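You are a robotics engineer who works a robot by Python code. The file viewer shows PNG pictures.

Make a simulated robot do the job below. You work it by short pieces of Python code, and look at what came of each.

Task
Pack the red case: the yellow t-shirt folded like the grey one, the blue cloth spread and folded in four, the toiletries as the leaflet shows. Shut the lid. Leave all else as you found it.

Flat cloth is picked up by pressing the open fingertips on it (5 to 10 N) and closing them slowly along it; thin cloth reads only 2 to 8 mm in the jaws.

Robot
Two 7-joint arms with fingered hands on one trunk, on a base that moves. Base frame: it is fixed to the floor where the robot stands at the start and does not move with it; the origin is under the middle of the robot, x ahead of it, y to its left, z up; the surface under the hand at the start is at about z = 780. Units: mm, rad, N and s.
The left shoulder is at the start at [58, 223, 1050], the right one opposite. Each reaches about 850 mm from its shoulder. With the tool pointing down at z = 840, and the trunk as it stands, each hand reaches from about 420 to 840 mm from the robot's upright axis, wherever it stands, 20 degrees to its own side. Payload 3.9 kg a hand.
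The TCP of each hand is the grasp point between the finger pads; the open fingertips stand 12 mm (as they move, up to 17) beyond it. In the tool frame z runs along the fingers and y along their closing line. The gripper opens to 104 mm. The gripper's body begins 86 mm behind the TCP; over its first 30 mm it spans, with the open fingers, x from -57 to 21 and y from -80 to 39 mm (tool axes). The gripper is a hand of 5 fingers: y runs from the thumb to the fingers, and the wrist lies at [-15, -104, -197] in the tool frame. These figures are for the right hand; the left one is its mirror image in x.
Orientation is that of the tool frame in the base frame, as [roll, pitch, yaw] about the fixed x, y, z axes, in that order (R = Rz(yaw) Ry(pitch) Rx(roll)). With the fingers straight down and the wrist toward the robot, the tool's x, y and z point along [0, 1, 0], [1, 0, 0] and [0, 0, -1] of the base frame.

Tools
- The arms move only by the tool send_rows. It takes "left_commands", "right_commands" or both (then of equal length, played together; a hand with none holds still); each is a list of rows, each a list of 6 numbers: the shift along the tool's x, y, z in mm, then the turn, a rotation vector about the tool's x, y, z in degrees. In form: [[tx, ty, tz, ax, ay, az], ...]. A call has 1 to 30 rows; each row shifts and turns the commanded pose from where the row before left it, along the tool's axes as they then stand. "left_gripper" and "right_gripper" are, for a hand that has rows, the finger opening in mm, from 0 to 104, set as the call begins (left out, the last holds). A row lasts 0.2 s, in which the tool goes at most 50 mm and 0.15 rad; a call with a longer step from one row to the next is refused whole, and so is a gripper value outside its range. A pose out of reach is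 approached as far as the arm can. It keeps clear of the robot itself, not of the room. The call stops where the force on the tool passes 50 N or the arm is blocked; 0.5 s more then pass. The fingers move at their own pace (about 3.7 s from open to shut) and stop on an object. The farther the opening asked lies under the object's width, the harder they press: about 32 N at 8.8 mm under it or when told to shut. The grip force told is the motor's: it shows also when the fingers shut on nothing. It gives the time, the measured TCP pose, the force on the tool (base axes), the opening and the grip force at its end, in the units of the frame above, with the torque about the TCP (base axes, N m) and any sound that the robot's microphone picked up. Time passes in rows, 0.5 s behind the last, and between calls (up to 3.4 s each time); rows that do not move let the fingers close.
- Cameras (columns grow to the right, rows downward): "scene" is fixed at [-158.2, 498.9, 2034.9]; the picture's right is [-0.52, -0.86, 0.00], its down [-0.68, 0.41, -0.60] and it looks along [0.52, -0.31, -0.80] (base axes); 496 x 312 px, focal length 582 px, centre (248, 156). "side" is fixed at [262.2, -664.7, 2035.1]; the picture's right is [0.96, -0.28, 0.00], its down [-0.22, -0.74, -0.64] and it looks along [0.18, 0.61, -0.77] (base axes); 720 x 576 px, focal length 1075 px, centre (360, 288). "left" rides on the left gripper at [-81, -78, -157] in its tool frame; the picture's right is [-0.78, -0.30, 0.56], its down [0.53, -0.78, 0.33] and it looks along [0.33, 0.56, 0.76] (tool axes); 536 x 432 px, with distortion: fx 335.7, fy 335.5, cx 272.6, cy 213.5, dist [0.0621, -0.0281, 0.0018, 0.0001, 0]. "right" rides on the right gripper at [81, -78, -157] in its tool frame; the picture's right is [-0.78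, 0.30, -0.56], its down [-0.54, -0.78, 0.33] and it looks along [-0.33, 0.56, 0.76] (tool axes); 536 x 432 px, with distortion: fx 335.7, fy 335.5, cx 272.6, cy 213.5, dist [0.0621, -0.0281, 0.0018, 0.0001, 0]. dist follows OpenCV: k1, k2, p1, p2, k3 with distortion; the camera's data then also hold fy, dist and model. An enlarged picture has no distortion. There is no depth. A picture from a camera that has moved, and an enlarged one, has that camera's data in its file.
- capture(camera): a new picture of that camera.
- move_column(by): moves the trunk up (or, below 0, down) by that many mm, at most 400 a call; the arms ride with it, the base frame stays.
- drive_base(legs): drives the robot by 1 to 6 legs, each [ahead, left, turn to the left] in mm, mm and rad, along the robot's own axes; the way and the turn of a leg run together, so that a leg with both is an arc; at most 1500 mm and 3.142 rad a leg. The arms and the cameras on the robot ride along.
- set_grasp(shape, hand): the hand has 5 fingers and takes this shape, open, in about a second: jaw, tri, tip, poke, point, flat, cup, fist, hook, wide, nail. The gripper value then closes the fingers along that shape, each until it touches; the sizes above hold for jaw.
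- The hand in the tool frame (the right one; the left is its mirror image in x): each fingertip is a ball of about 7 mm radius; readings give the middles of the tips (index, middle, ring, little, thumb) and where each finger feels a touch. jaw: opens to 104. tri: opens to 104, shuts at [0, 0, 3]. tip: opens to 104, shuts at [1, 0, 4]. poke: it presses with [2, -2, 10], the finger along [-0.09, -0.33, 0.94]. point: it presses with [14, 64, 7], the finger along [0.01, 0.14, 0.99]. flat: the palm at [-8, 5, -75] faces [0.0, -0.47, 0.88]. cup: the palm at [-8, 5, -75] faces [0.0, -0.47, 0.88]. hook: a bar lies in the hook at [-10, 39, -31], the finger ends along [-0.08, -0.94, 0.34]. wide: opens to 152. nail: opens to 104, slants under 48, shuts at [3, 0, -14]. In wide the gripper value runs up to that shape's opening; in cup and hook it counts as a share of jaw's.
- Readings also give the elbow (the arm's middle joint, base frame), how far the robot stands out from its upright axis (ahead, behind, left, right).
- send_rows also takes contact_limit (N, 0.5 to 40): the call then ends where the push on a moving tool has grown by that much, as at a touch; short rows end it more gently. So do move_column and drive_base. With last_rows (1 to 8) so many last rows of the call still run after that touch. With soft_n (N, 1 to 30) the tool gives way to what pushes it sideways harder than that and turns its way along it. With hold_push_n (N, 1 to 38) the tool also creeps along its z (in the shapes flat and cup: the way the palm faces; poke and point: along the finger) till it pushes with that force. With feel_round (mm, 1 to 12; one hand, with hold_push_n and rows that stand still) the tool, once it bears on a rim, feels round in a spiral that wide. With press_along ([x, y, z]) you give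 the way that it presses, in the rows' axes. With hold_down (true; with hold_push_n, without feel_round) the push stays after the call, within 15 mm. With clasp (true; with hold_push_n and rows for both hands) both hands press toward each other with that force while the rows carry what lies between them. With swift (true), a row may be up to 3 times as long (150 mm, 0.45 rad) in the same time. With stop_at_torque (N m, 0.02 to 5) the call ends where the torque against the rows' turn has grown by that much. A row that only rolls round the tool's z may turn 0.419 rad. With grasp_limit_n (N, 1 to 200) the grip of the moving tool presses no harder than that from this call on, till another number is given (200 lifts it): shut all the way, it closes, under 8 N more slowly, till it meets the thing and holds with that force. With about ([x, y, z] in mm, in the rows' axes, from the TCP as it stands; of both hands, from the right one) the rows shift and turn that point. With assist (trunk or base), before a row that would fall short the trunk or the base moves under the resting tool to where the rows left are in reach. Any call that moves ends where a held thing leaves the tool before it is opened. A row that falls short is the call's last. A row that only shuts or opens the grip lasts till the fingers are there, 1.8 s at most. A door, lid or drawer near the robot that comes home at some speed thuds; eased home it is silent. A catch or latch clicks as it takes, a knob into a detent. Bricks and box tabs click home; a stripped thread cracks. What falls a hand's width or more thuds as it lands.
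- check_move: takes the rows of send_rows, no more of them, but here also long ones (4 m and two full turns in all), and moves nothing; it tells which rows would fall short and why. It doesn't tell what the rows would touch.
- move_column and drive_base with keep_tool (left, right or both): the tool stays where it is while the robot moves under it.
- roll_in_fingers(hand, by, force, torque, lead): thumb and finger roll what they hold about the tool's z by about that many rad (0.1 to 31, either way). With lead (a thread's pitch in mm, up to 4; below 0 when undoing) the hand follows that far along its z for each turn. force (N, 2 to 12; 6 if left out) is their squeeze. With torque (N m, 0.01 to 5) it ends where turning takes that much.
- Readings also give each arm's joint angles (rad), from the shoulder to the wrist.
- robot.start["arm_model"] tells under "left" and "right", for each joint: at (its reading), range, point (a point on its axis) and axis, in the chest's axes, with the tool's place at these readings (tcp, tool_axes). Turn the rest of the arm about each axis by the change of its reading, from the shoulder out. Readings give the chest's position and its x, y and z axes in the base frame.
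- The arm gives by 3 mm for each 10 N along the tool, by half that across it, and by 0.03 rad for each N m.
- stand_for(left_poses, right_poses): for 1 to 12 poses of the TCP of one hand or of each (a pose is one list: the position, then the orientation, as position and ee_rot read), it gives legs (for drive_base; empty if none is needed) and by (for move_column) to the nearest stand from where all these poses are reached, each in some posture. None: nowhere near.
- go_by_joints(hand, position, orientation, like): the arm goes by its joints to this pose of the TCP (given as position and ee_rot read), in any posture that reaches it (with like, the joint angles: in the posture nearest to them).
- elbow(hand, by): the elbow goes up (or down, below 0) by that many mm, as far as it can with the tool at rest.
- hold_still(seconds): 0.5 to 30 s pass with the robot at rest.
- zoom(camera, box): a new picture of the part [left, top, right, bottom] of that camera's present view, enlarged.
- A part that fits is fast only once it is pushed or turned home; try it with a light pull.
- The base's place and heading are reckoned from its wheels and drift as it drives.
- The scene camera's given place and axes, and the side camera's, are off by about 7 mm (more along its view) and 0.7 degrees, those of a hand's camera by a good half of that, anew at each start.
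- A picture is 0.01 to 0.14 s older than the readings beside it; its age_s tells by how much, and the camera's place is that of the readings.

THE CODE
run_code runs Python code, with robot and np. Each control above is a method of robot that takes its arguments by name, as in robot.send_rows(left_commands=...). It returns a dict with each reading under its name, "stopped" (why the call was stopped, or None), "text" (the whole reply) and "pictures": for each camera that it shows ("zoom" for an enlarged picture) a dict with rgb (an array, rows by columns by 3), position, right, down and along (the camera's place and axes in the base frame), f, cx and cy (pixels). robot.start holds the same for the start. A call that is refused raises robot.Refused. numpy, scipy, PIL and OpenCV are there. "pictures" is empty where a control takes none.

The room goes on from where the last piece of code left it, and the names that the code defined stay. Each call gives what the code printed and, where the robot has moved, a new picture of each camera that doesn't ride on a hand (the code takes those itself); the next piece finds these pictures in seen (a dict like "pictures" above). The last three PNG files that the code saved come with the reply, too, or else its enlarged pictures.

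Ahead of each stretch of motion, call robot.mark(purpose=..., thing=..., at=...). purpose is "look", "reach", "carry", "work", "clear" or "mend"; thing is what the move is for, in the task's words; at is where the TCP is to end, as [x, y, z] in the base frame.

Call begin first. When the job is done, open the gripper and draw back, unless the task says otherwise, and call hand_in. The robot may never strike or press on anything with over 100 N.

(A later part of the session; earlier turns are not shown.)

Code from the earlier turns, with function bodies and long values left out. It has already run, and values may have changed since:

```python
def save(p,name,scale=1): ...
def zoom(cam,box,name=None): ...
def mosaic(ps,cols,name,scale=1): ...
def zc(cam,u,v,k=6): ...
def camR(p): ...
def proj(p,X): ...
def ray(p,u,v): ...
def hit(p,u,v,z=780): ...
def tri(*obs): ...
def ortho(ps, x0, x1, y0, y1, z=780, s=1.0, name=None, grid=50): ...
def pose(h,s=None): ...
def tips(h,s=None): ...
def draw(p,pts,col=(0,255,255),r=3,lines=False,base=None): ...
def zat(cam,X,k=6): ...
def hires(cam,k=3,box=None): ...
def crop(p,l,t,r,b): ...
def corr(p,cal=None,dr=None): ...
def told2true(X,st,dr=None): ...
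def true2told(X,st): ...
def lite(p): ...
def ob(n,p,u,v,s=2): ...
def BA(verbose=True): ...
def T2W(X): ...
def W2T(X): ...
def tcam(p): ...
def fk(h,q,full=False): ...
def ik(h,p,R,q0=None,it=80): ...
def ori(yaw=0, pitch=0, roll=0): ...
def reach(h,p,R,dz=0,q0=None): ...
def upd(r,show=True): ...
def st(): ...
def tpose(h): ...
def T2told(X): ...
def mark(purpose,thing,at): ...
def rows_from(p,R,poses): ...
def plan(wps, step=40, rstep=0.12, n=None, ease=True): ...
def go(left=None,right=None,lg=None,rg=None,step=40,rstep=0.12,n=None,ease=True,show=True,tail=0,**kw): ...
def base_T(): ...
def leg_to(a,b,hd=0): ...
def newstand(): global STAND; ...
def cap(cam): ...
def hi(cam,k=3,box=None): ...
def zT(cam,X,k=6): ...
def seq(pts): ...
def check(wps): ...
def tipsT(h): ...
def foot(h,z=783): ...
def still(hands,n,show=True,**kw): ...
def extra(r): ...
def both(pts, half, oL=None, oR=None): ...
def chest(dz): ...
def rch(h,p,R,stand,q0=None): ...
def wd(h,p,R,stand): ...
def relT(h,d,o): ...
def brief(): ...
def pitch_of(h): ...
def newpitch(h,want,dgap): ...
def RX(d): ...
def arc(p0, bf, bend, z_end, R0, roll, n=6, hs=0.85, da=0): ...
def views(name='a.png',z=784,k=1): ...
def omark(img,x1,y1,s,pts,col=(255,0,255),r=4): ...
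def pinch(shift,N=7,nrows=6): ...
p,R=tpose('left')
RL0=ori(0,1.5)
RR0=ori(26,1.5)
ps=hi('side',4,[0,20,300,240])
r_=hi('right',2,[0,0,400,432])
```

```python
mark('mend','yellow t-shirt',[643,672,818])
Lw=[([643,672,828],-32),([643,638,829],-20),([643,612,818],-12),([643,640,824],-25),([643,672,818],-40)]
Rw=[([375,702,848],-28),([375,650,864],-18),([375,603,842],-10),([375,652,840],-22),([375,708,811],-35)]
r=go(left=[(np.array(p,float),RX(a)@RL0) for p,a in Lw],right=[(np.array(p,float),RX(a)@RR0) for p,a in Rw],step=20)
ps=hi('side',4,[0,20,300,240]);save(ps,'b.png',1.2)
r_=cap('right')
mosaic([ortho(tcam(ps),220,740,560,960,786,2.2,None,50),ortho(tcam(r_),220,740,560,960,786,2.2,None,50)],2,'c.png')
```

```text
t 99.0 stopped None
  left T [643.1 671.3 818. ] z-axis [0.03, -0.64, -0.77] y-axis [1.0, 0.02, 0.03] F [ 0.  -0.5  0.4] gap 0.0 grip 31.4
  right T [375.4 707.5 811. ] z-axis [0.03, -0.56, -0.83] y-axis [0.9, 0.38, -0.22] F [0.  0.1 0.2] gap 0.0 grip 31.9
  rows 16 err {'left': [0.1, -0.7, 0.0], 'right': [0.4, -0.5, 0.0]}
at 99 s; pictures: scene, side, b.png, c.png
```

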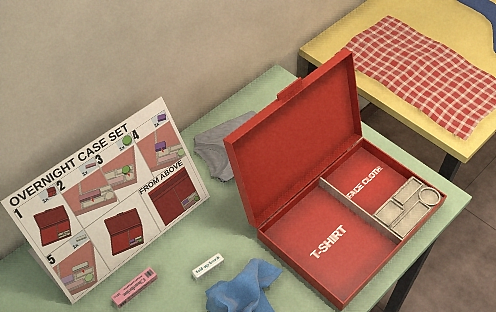

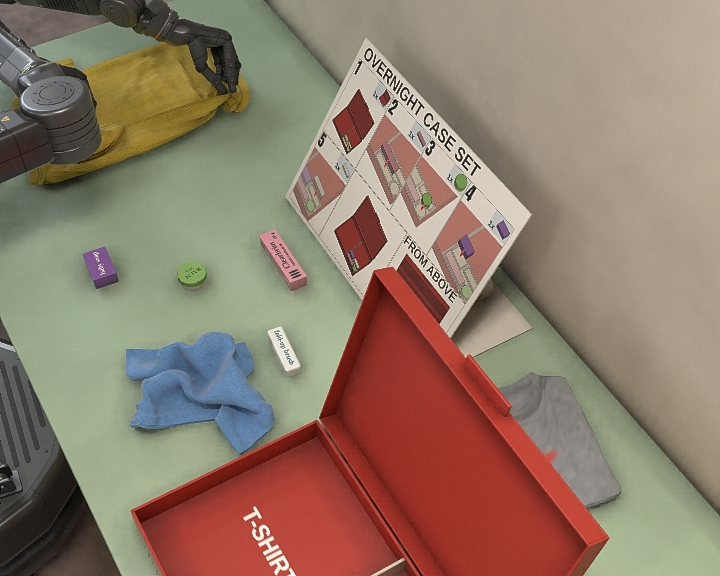

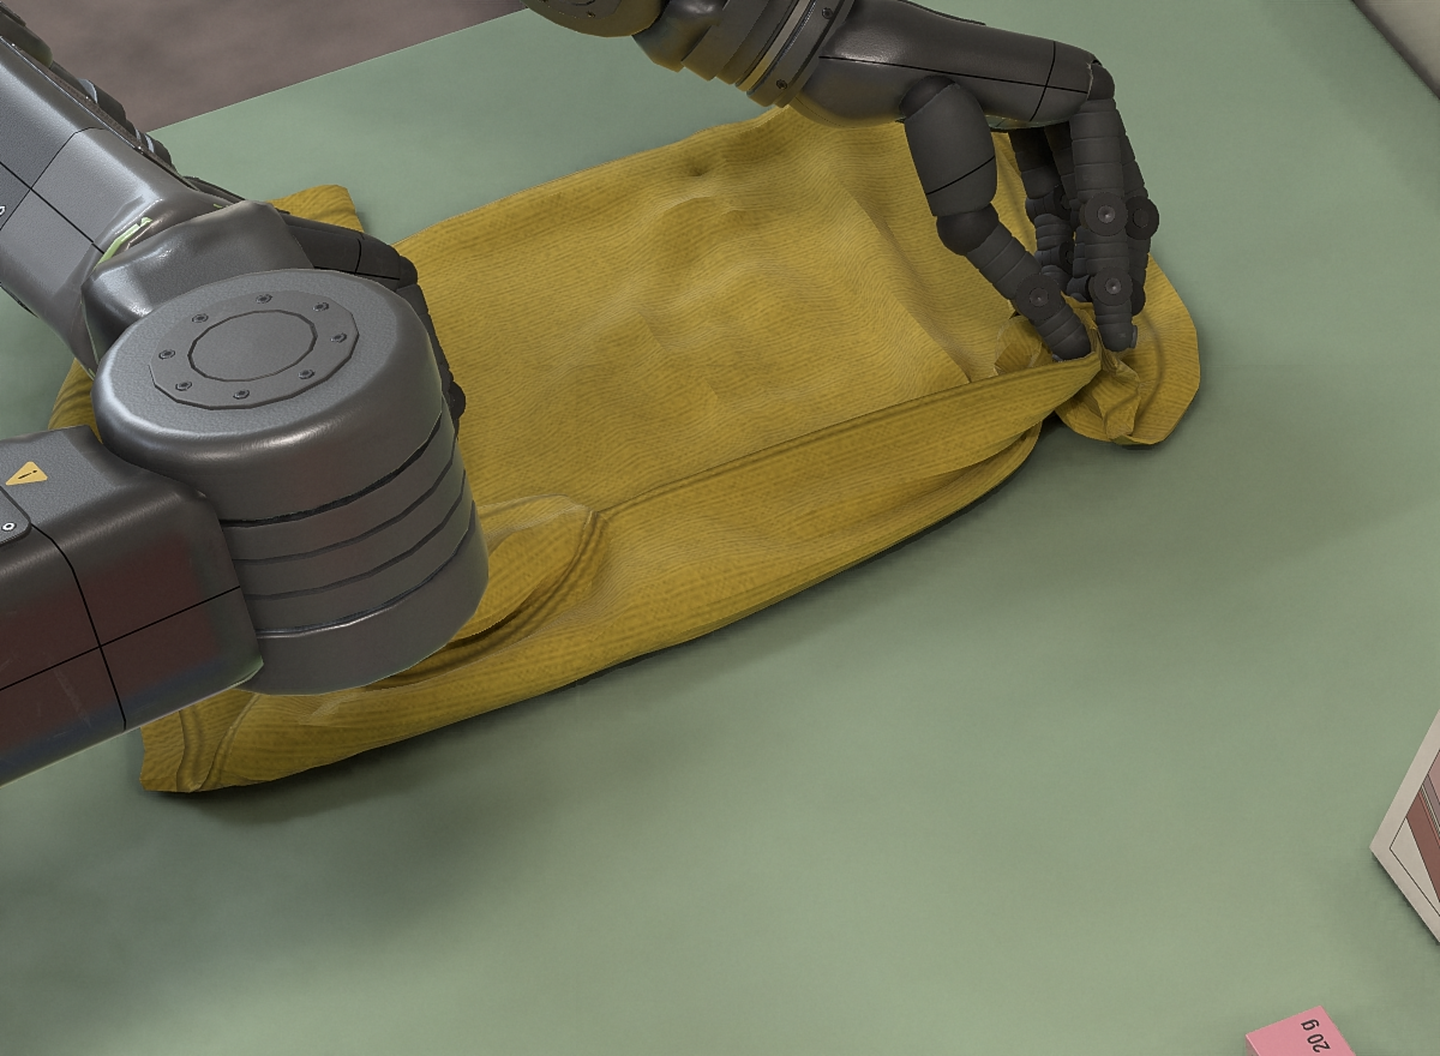

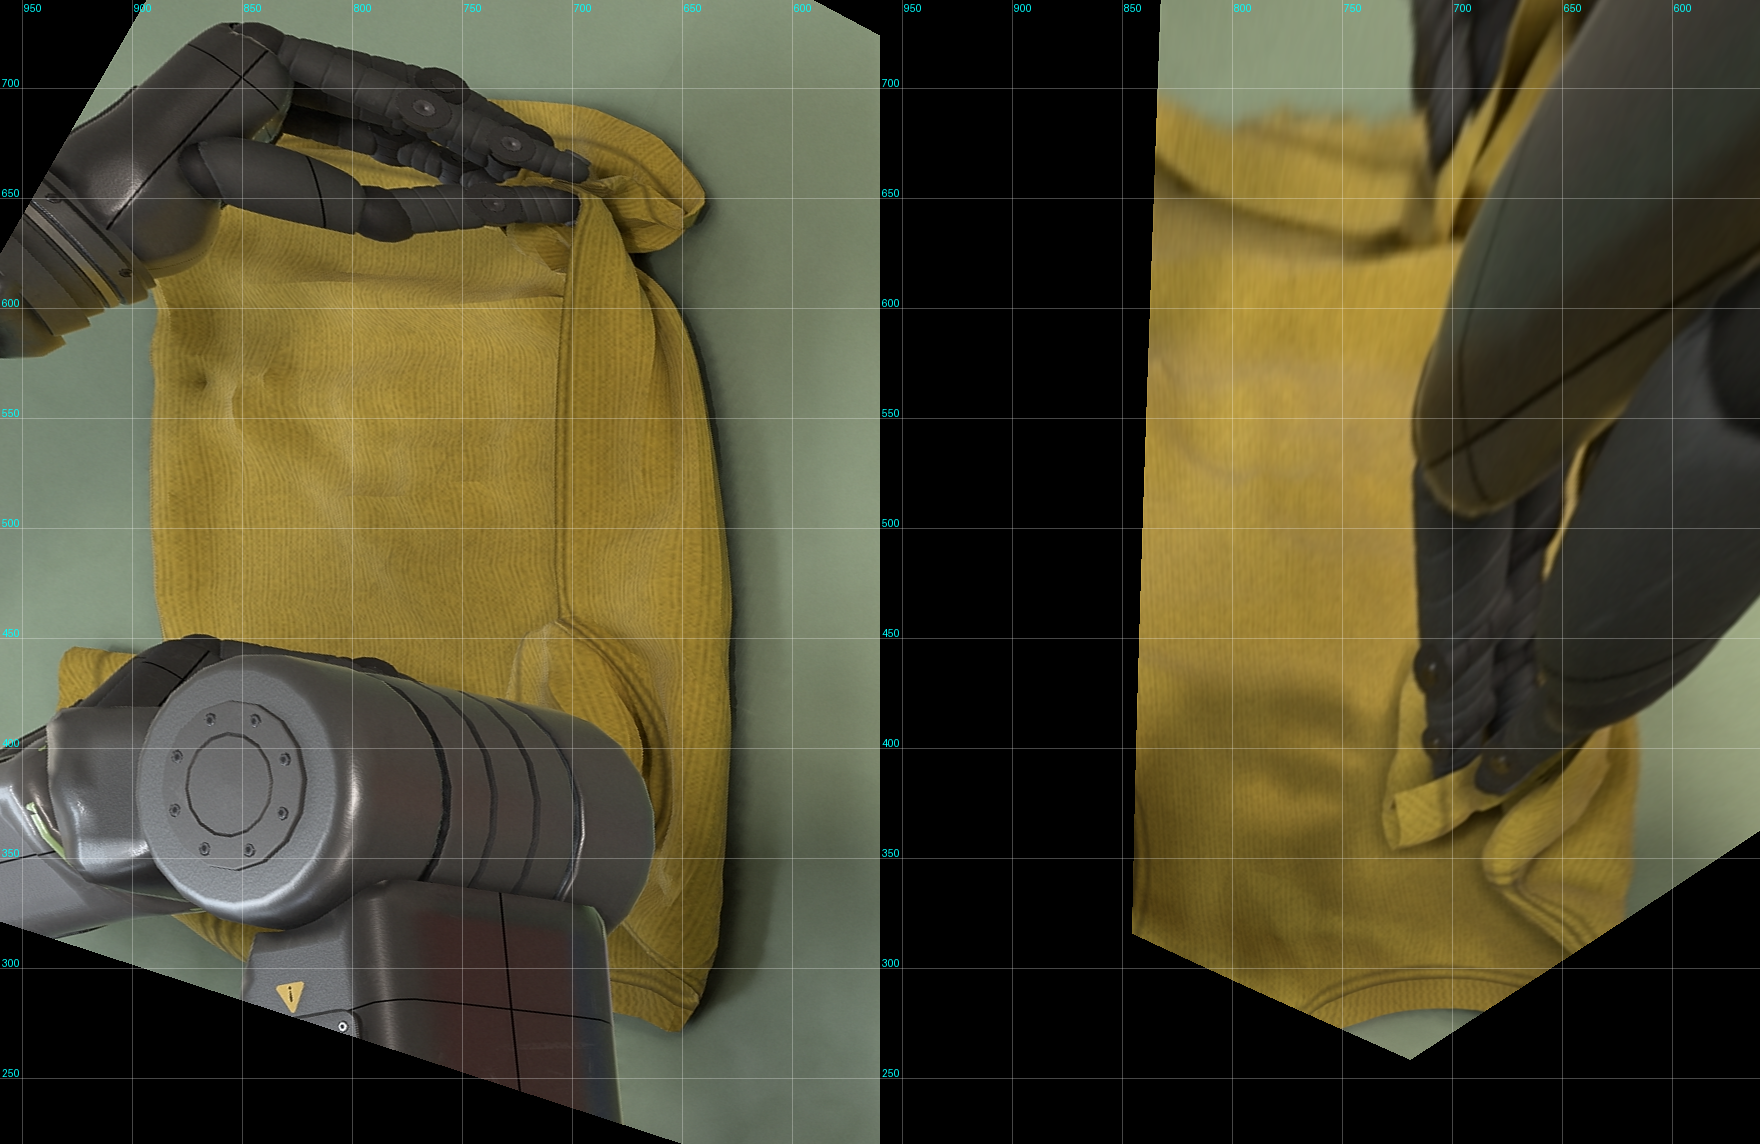

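```python
mark('clear','yellow t-shirt',[640,740,870])
Lw=[([643,676,818],-40),([645,690,828],-38),([640,740,872],-20)]
Rw=[([375,711,811],-35),([375,724,822],-33),([375,760,872],-15)]
still(['left','right'],3,False,left_gripper=40,right_gripper=40)
r=go(left=[(np.array(p,float),RX(a)@RL0) for p,a in Lw],right=[(np.array(p,float),RX(a)@ori(26+8*i,1.5)) for i,(p,a) in enumerate(Rw)],step=16)
ps=hi('side',4,[0,20,300,240]);save(ps,'b.png',1.2)
l,r_=cap('left'),cap('right');mosaic([l,r_],2,'a.png',1.6)
mosaic([ortho(tcam(ps),220,740,560,1000,786,2,None,50),ortho([tcam(r_),tcam(l)],220,740,560,1000,786,2,None,50)],2,'c.png')
```

```text
t 102.6 stopped None
  left T [640.6 740.3 872.6] z-axis [0.02, -0.34, -0.94] y-axis [1.0, 0.01, 0.02] F [ 0.3 -0.4  0.4] gap 40.1 grip 0.0
  right T [375.1 760.5 871.4] z-axis [0.02, -0.24, -0.97] y-axis [0.74, 0.65, -0.15] F [-0.1  0.2 -0.1] gap 39.4 grip 0.0
  rows 8 err {'left': [0.6, 0.3, 0.6], 'right': [0.1, 0.5, -0.6]}
at 103 s; pictures: scene, side, b.png, a.png, c.png
```

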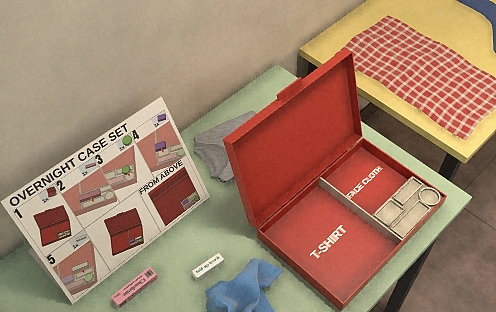

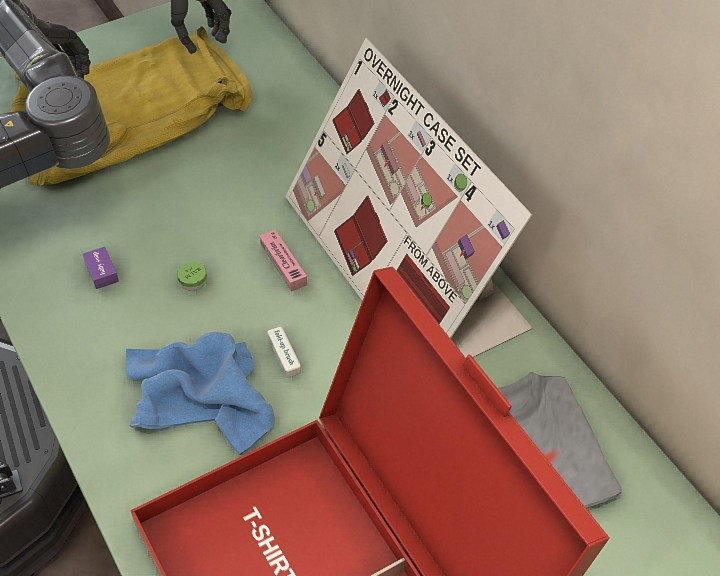

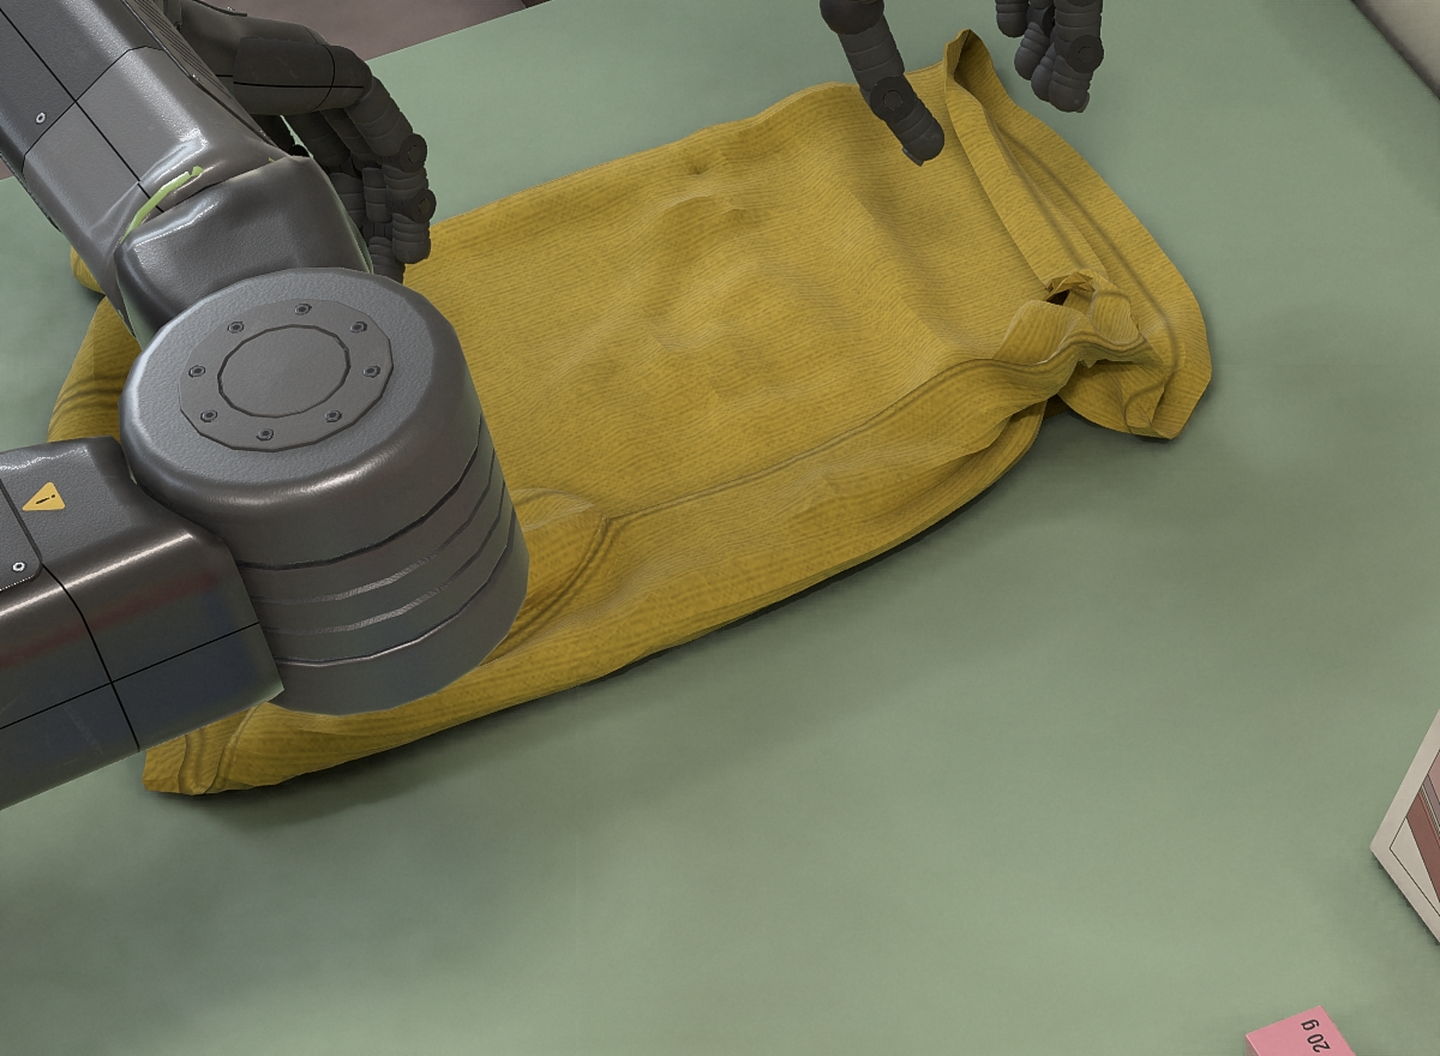

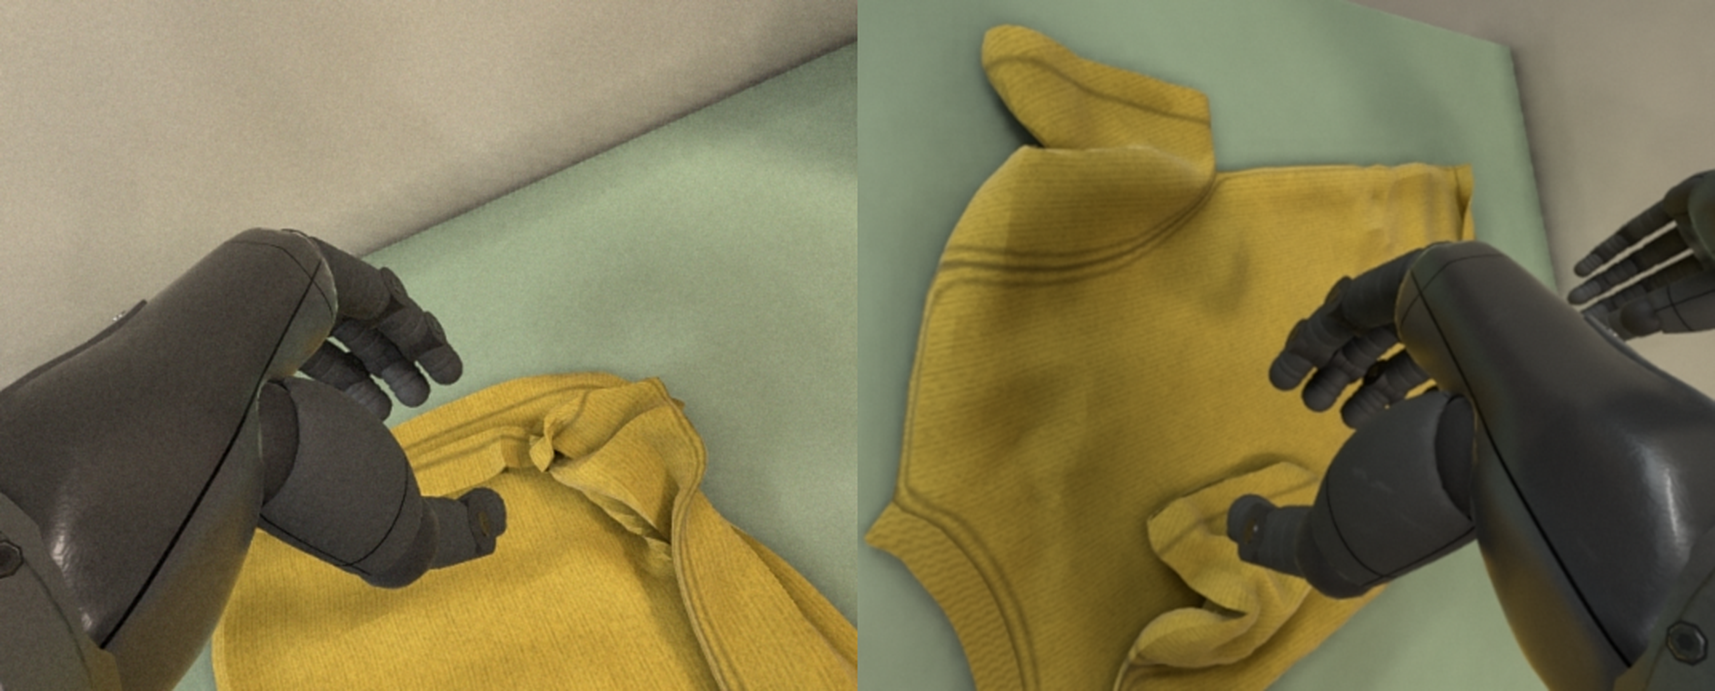

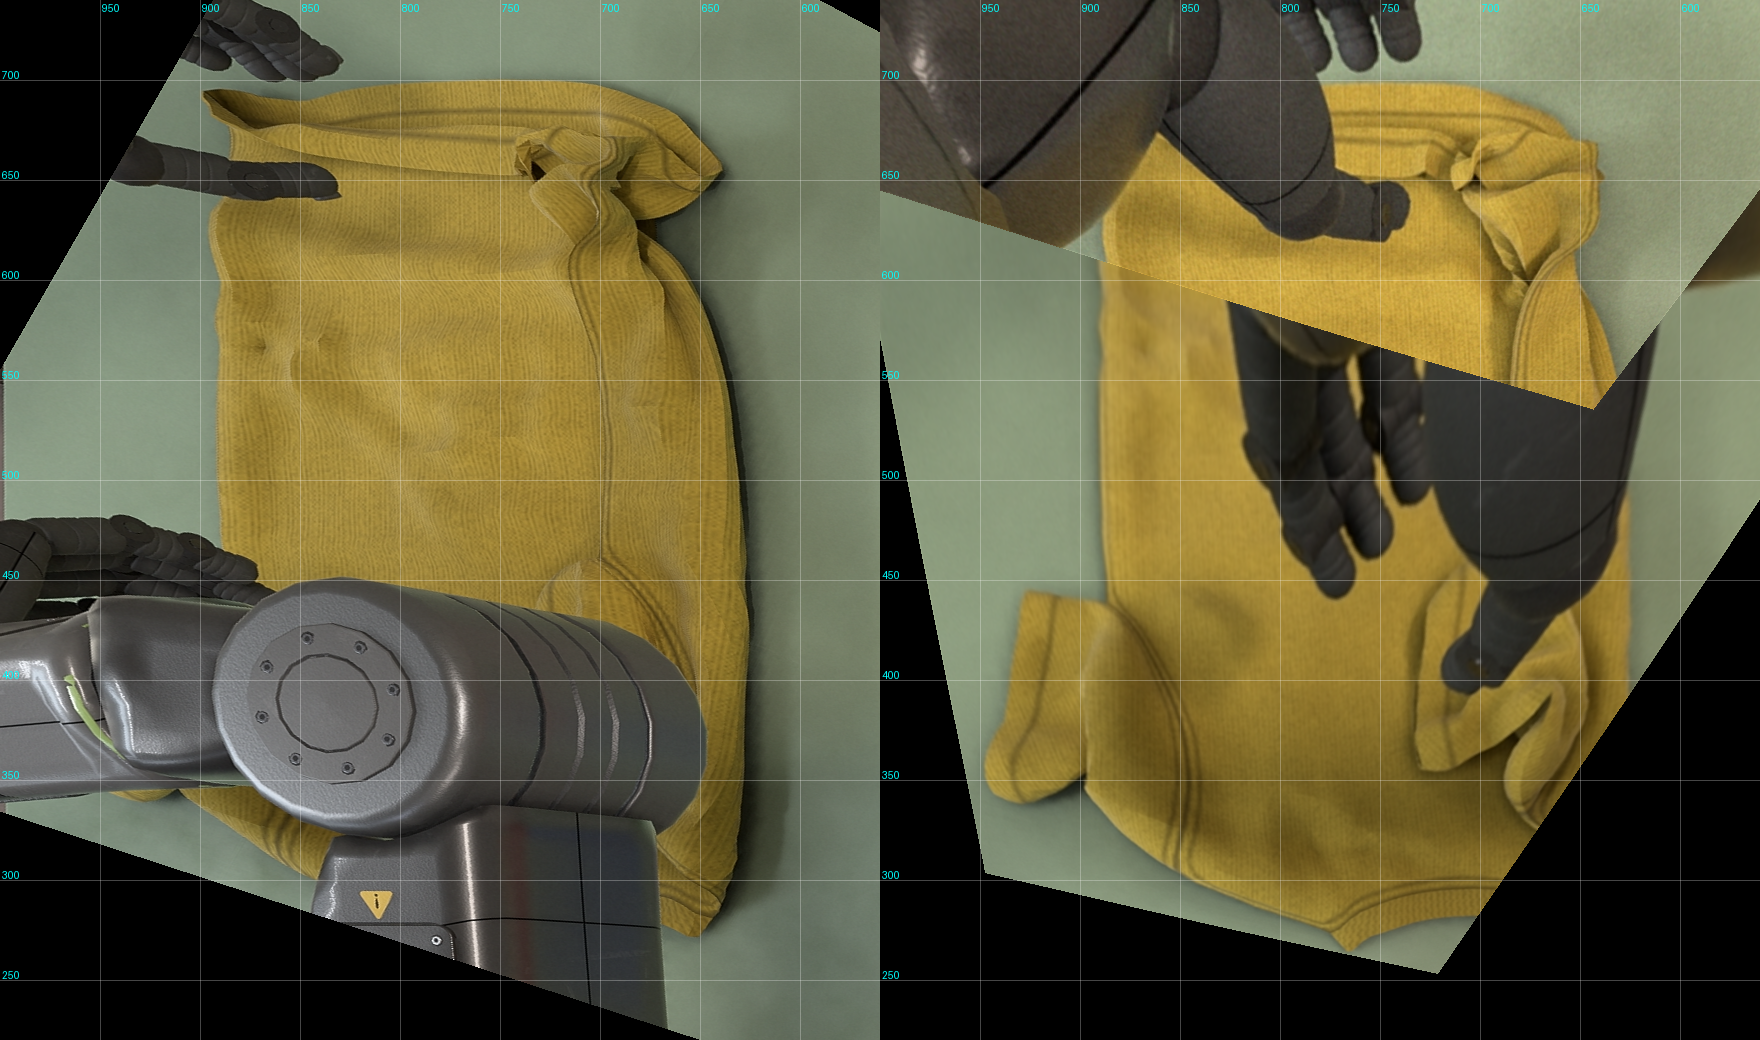

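```python
zl=zT('left',[655,680,800],2.6);zs=zT('side',[655,680,800],6);zr=zT('right',[375,695,800],2.2)
mosaic([zl],1,'a.png',2);mosaic([zs],1,'b.png',1.5);mosaic([zr],1,'c.png',2)
```

```text
at 103 s; pictures: a.png, b.png, c.png
```

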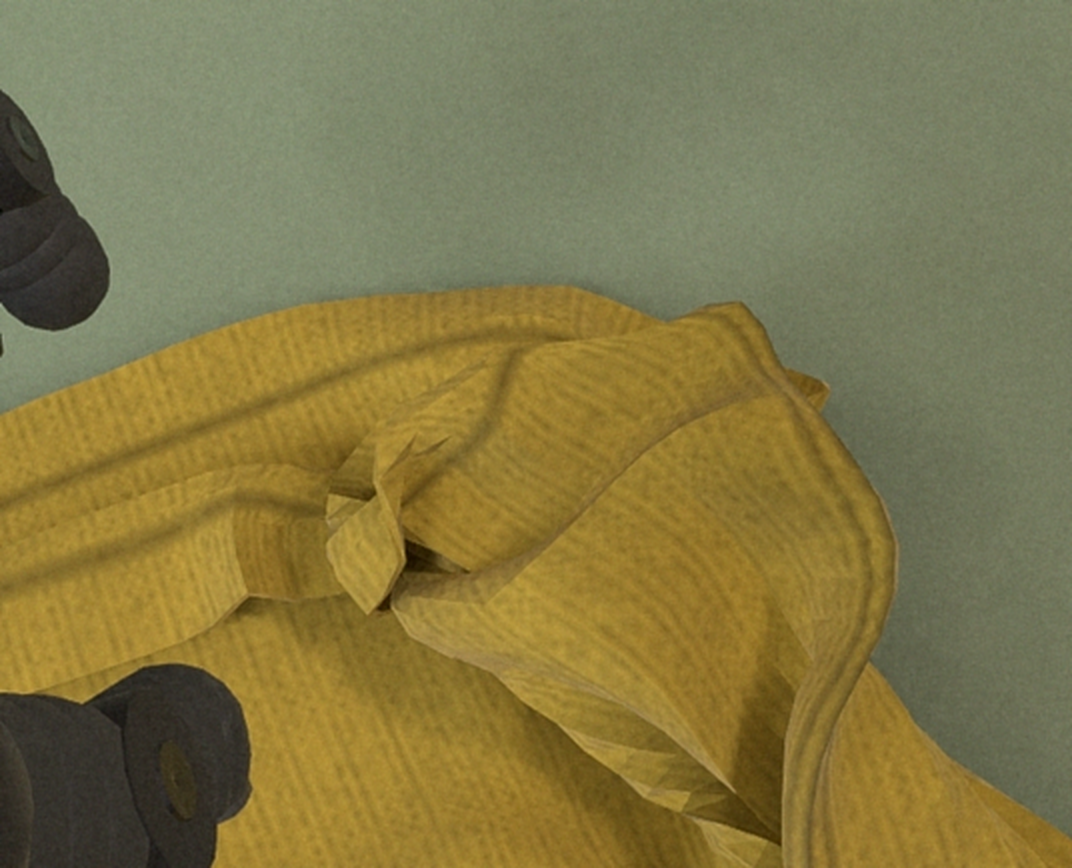

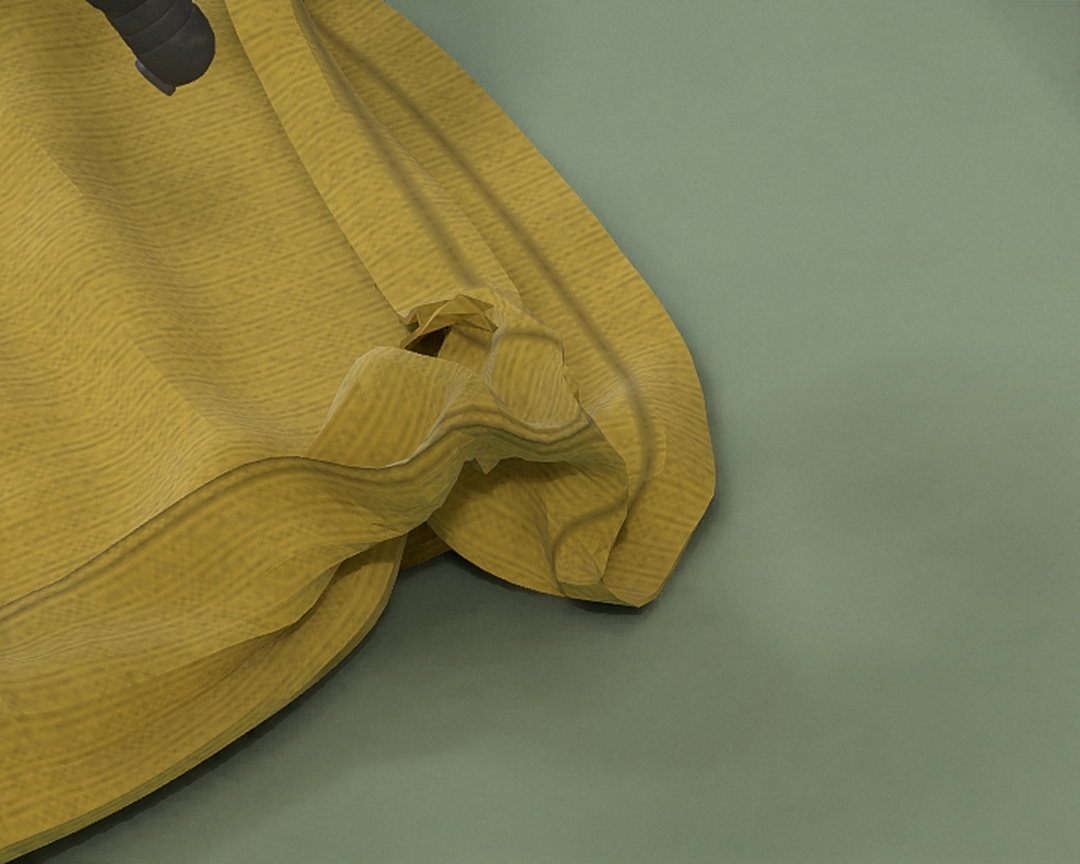

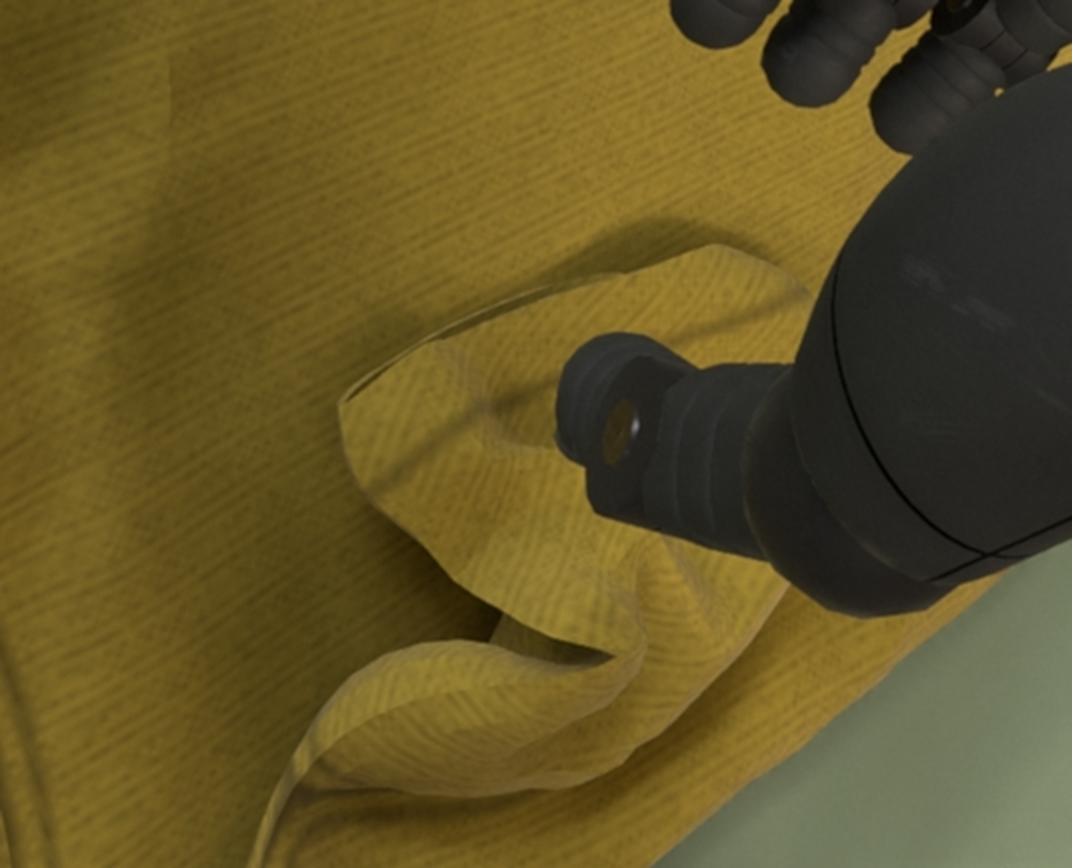

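```python
A,B=tcam(zl),tcam(zs)
for n,a,b in [('seam end',(740,305),(588,416)),('seam bend',(890,540),(470,420)),('seam low',(810,700),(290,465)),('tangle',(375,500),(445,305)),('ridge',(395,600),(378,350)),('outer corner',(826,385),(645,605)),('hem',(570,288),(690,355))]:
    print(n,tri((A,a[0]/2,a[1]/2),(B,b[0]/1.5,b[1]/1.5)))
```

```text
seam end (array([653.5, 653. , 823.2]), array([1., 1.]))
seam bend (array([623.3, 653.9, 830.5]), array([7.3, 7.3]))
seam low (array([602.1, 671. , 821.6]), array([2.5, 2.5]))
tangle (array([648.9, 706.3, 815.5]), array([0.3, 0.3]))
ridge (array([636.2, 709.2, 808.3]), array([1.7, 1.7]))
outer corner (array([653.6, 637.5, 786.5]), array([2.2, 2.2]))
hem (array([676.6, 668.2, 812.8]), array([7.2, 7.2]))
at 103 s; pictures: none, as the robot has not moved
```

```python
check({'left':seq([([642,665,855],(-50,0)),([641,654,817],(-55,0)),([697,707,812],(-35,10,-25))])})
mark('mend','yellow t-shirt',[641,654,817])
go(left=seq([([642,668,860],(-45,0)),([641,654,842],(-55,0)),([641,654,817],(-55,0))]),lg=28,step=20)
mosaic([zT('left',tpose('left')[0],2.5)],1,'a.png',1.6);mosaic([zT('side',[655,680,800],6)],1,'b.png',1.3)
```

```text
every row is in reach
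t 105.6 stopped None
  left T [640.8 653.6 816.8] z-axis [-0.0, -0.01, -1.0] y-axis [0.58, -0.82, 0.0] F [0.1 0.  0.3] gap 27.1 grip 0.2
  right T [375.  760.5 871.5] z-axis [0.02, -0.24, -0.97] y-axis [0.74, 0.65, -0.15] F [-0.1  0.2  0. ] gap 39.4 grip 0.1
  rows 12 err {'left': [-0.2, -0.4, -0.2]}
at 106 s; pictures: scene, side, a.png, b.png
```

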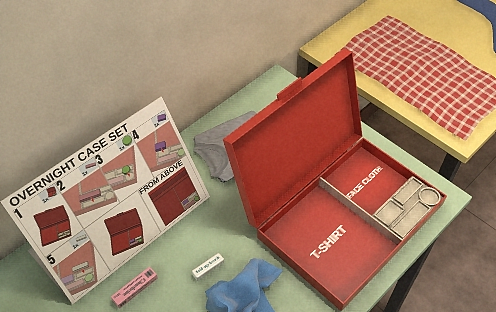

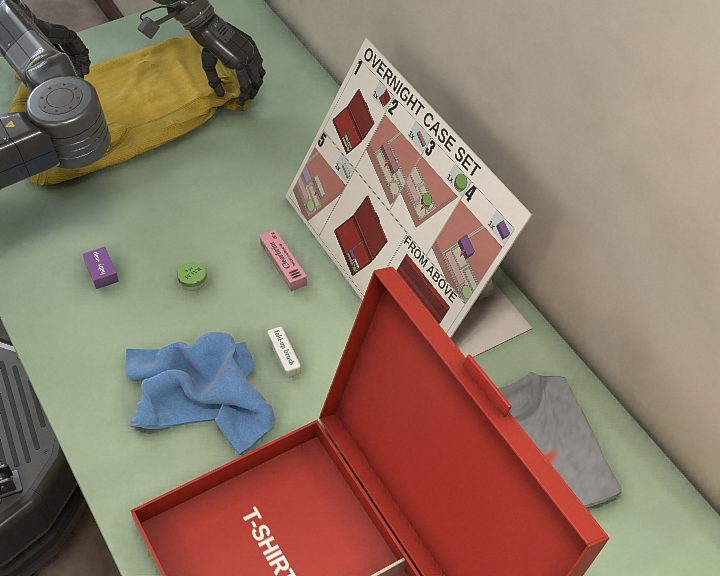

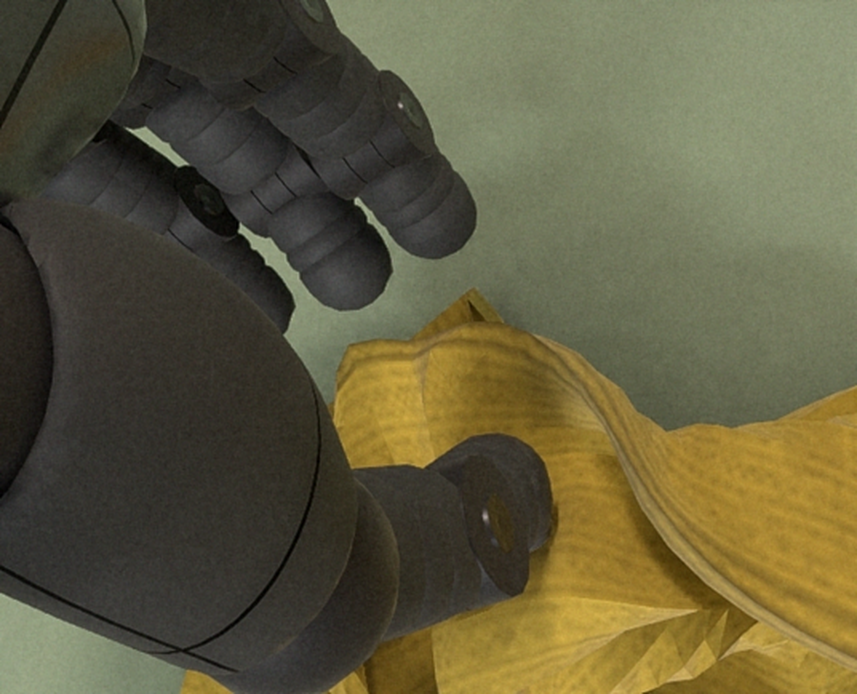

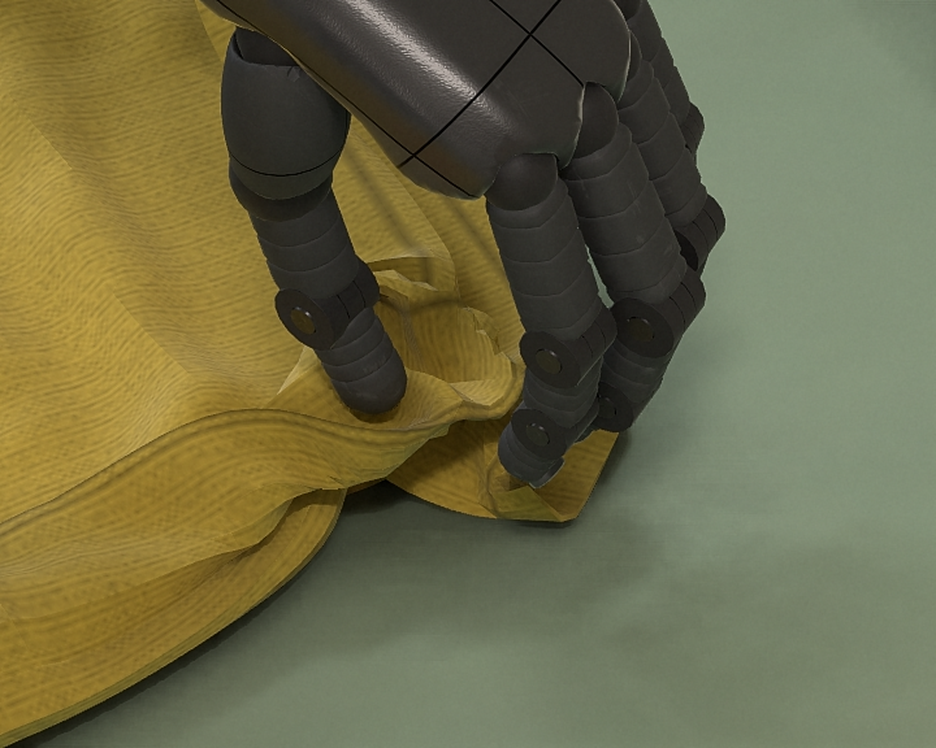

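```python
go(left=seq([([643,657,812],(-55,0))]),lg=0,n=3,tail=4)
go(left=seq([([655,655,826],(-50,2)),([680,662,835],(-42,4,-5))]),step=12)
mosaic([zT('left',tpose('left')[0],1.8)],1,'a.png',1.6);mosaic([zT('side',[640,680,800],5)],1,'b.png',1.3)
```

```text
t 107.5 stopped None
  left T [643.1 657.1 811.9] z-axis [0.0, 0.0, -1.0] y-axis [0.57, -0.82, 0.0] F [0.1 0.  0. ] gap 0.0 grip 31.8
  right T [375.1 760.4 871.4] z-axis [0.02, -0.24, -0.97] y-axis [0.74, 0.65, -0.15] F [0.  0.2 0. ] gap 39.4 grip 0.0
  rows 7 err {'left': [0.1, 0.1, -0.1]}
t 109.2 stopped None
  left T [680.6 661.8 834.7] z-axis [-0.01, -0.11, -0.99] y-axis [0.74, -0.67, 0.07] F [-0.1 -0.2  0.1] gap 0.0 grip 32.1
  right T [375.  760.5 871.4] z-axis [0.02, -0.24, -0.97] y-axis [0.74, 0.65, -0.15] F [0.  0.2 0.1] gap 39.4 grip 0.0
  rows 6 err {'left': [0.6, -0.2, -0.3]}
at 109 s; pictures: scene, side, a.png, b.png
```

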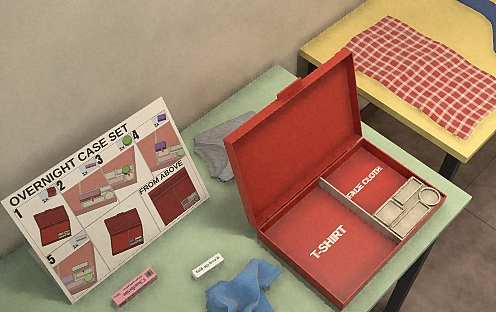

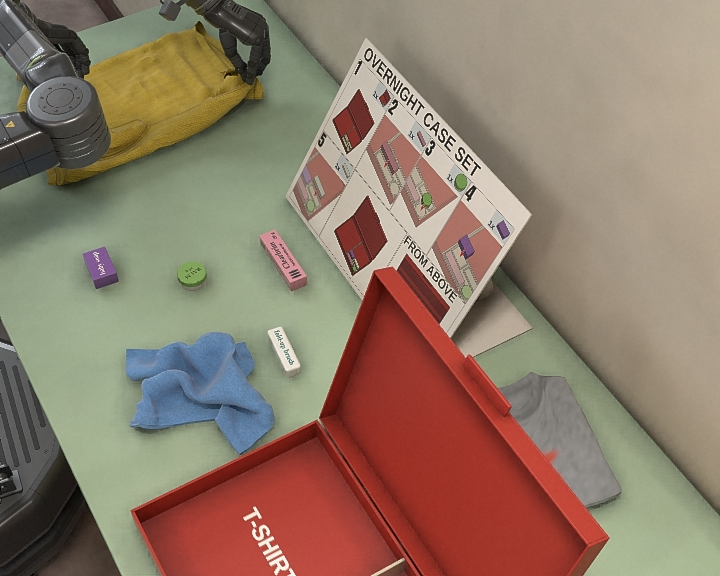

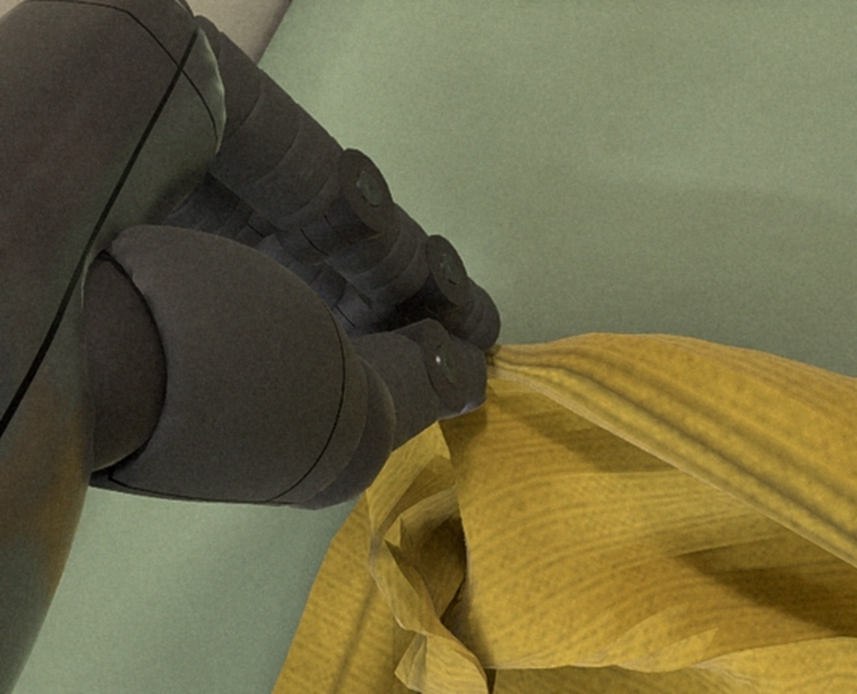

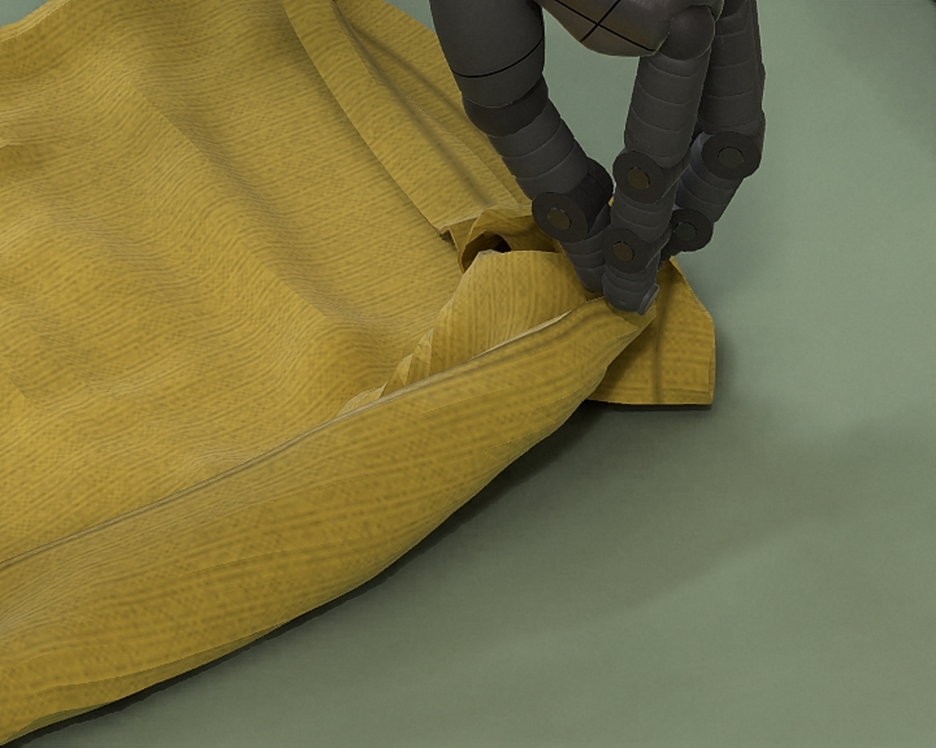

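```python
ps=hi('side',4,[0,20,300,240]);save(ps,'b.png',1.2)
l,r_=hi('left',2,[200,200,536,432]),cap('right');save(l,'a.png',2)
mosaic([ortho(tcam(ps),220,760,560,1000,786,2,None,50),ortho([tcam(r_),tcam(l)],220,760,560,1000,786,2,None,50)],2,'c.png')
```

```text
at 109 s; pictures: b.png, a.png, c.png
```

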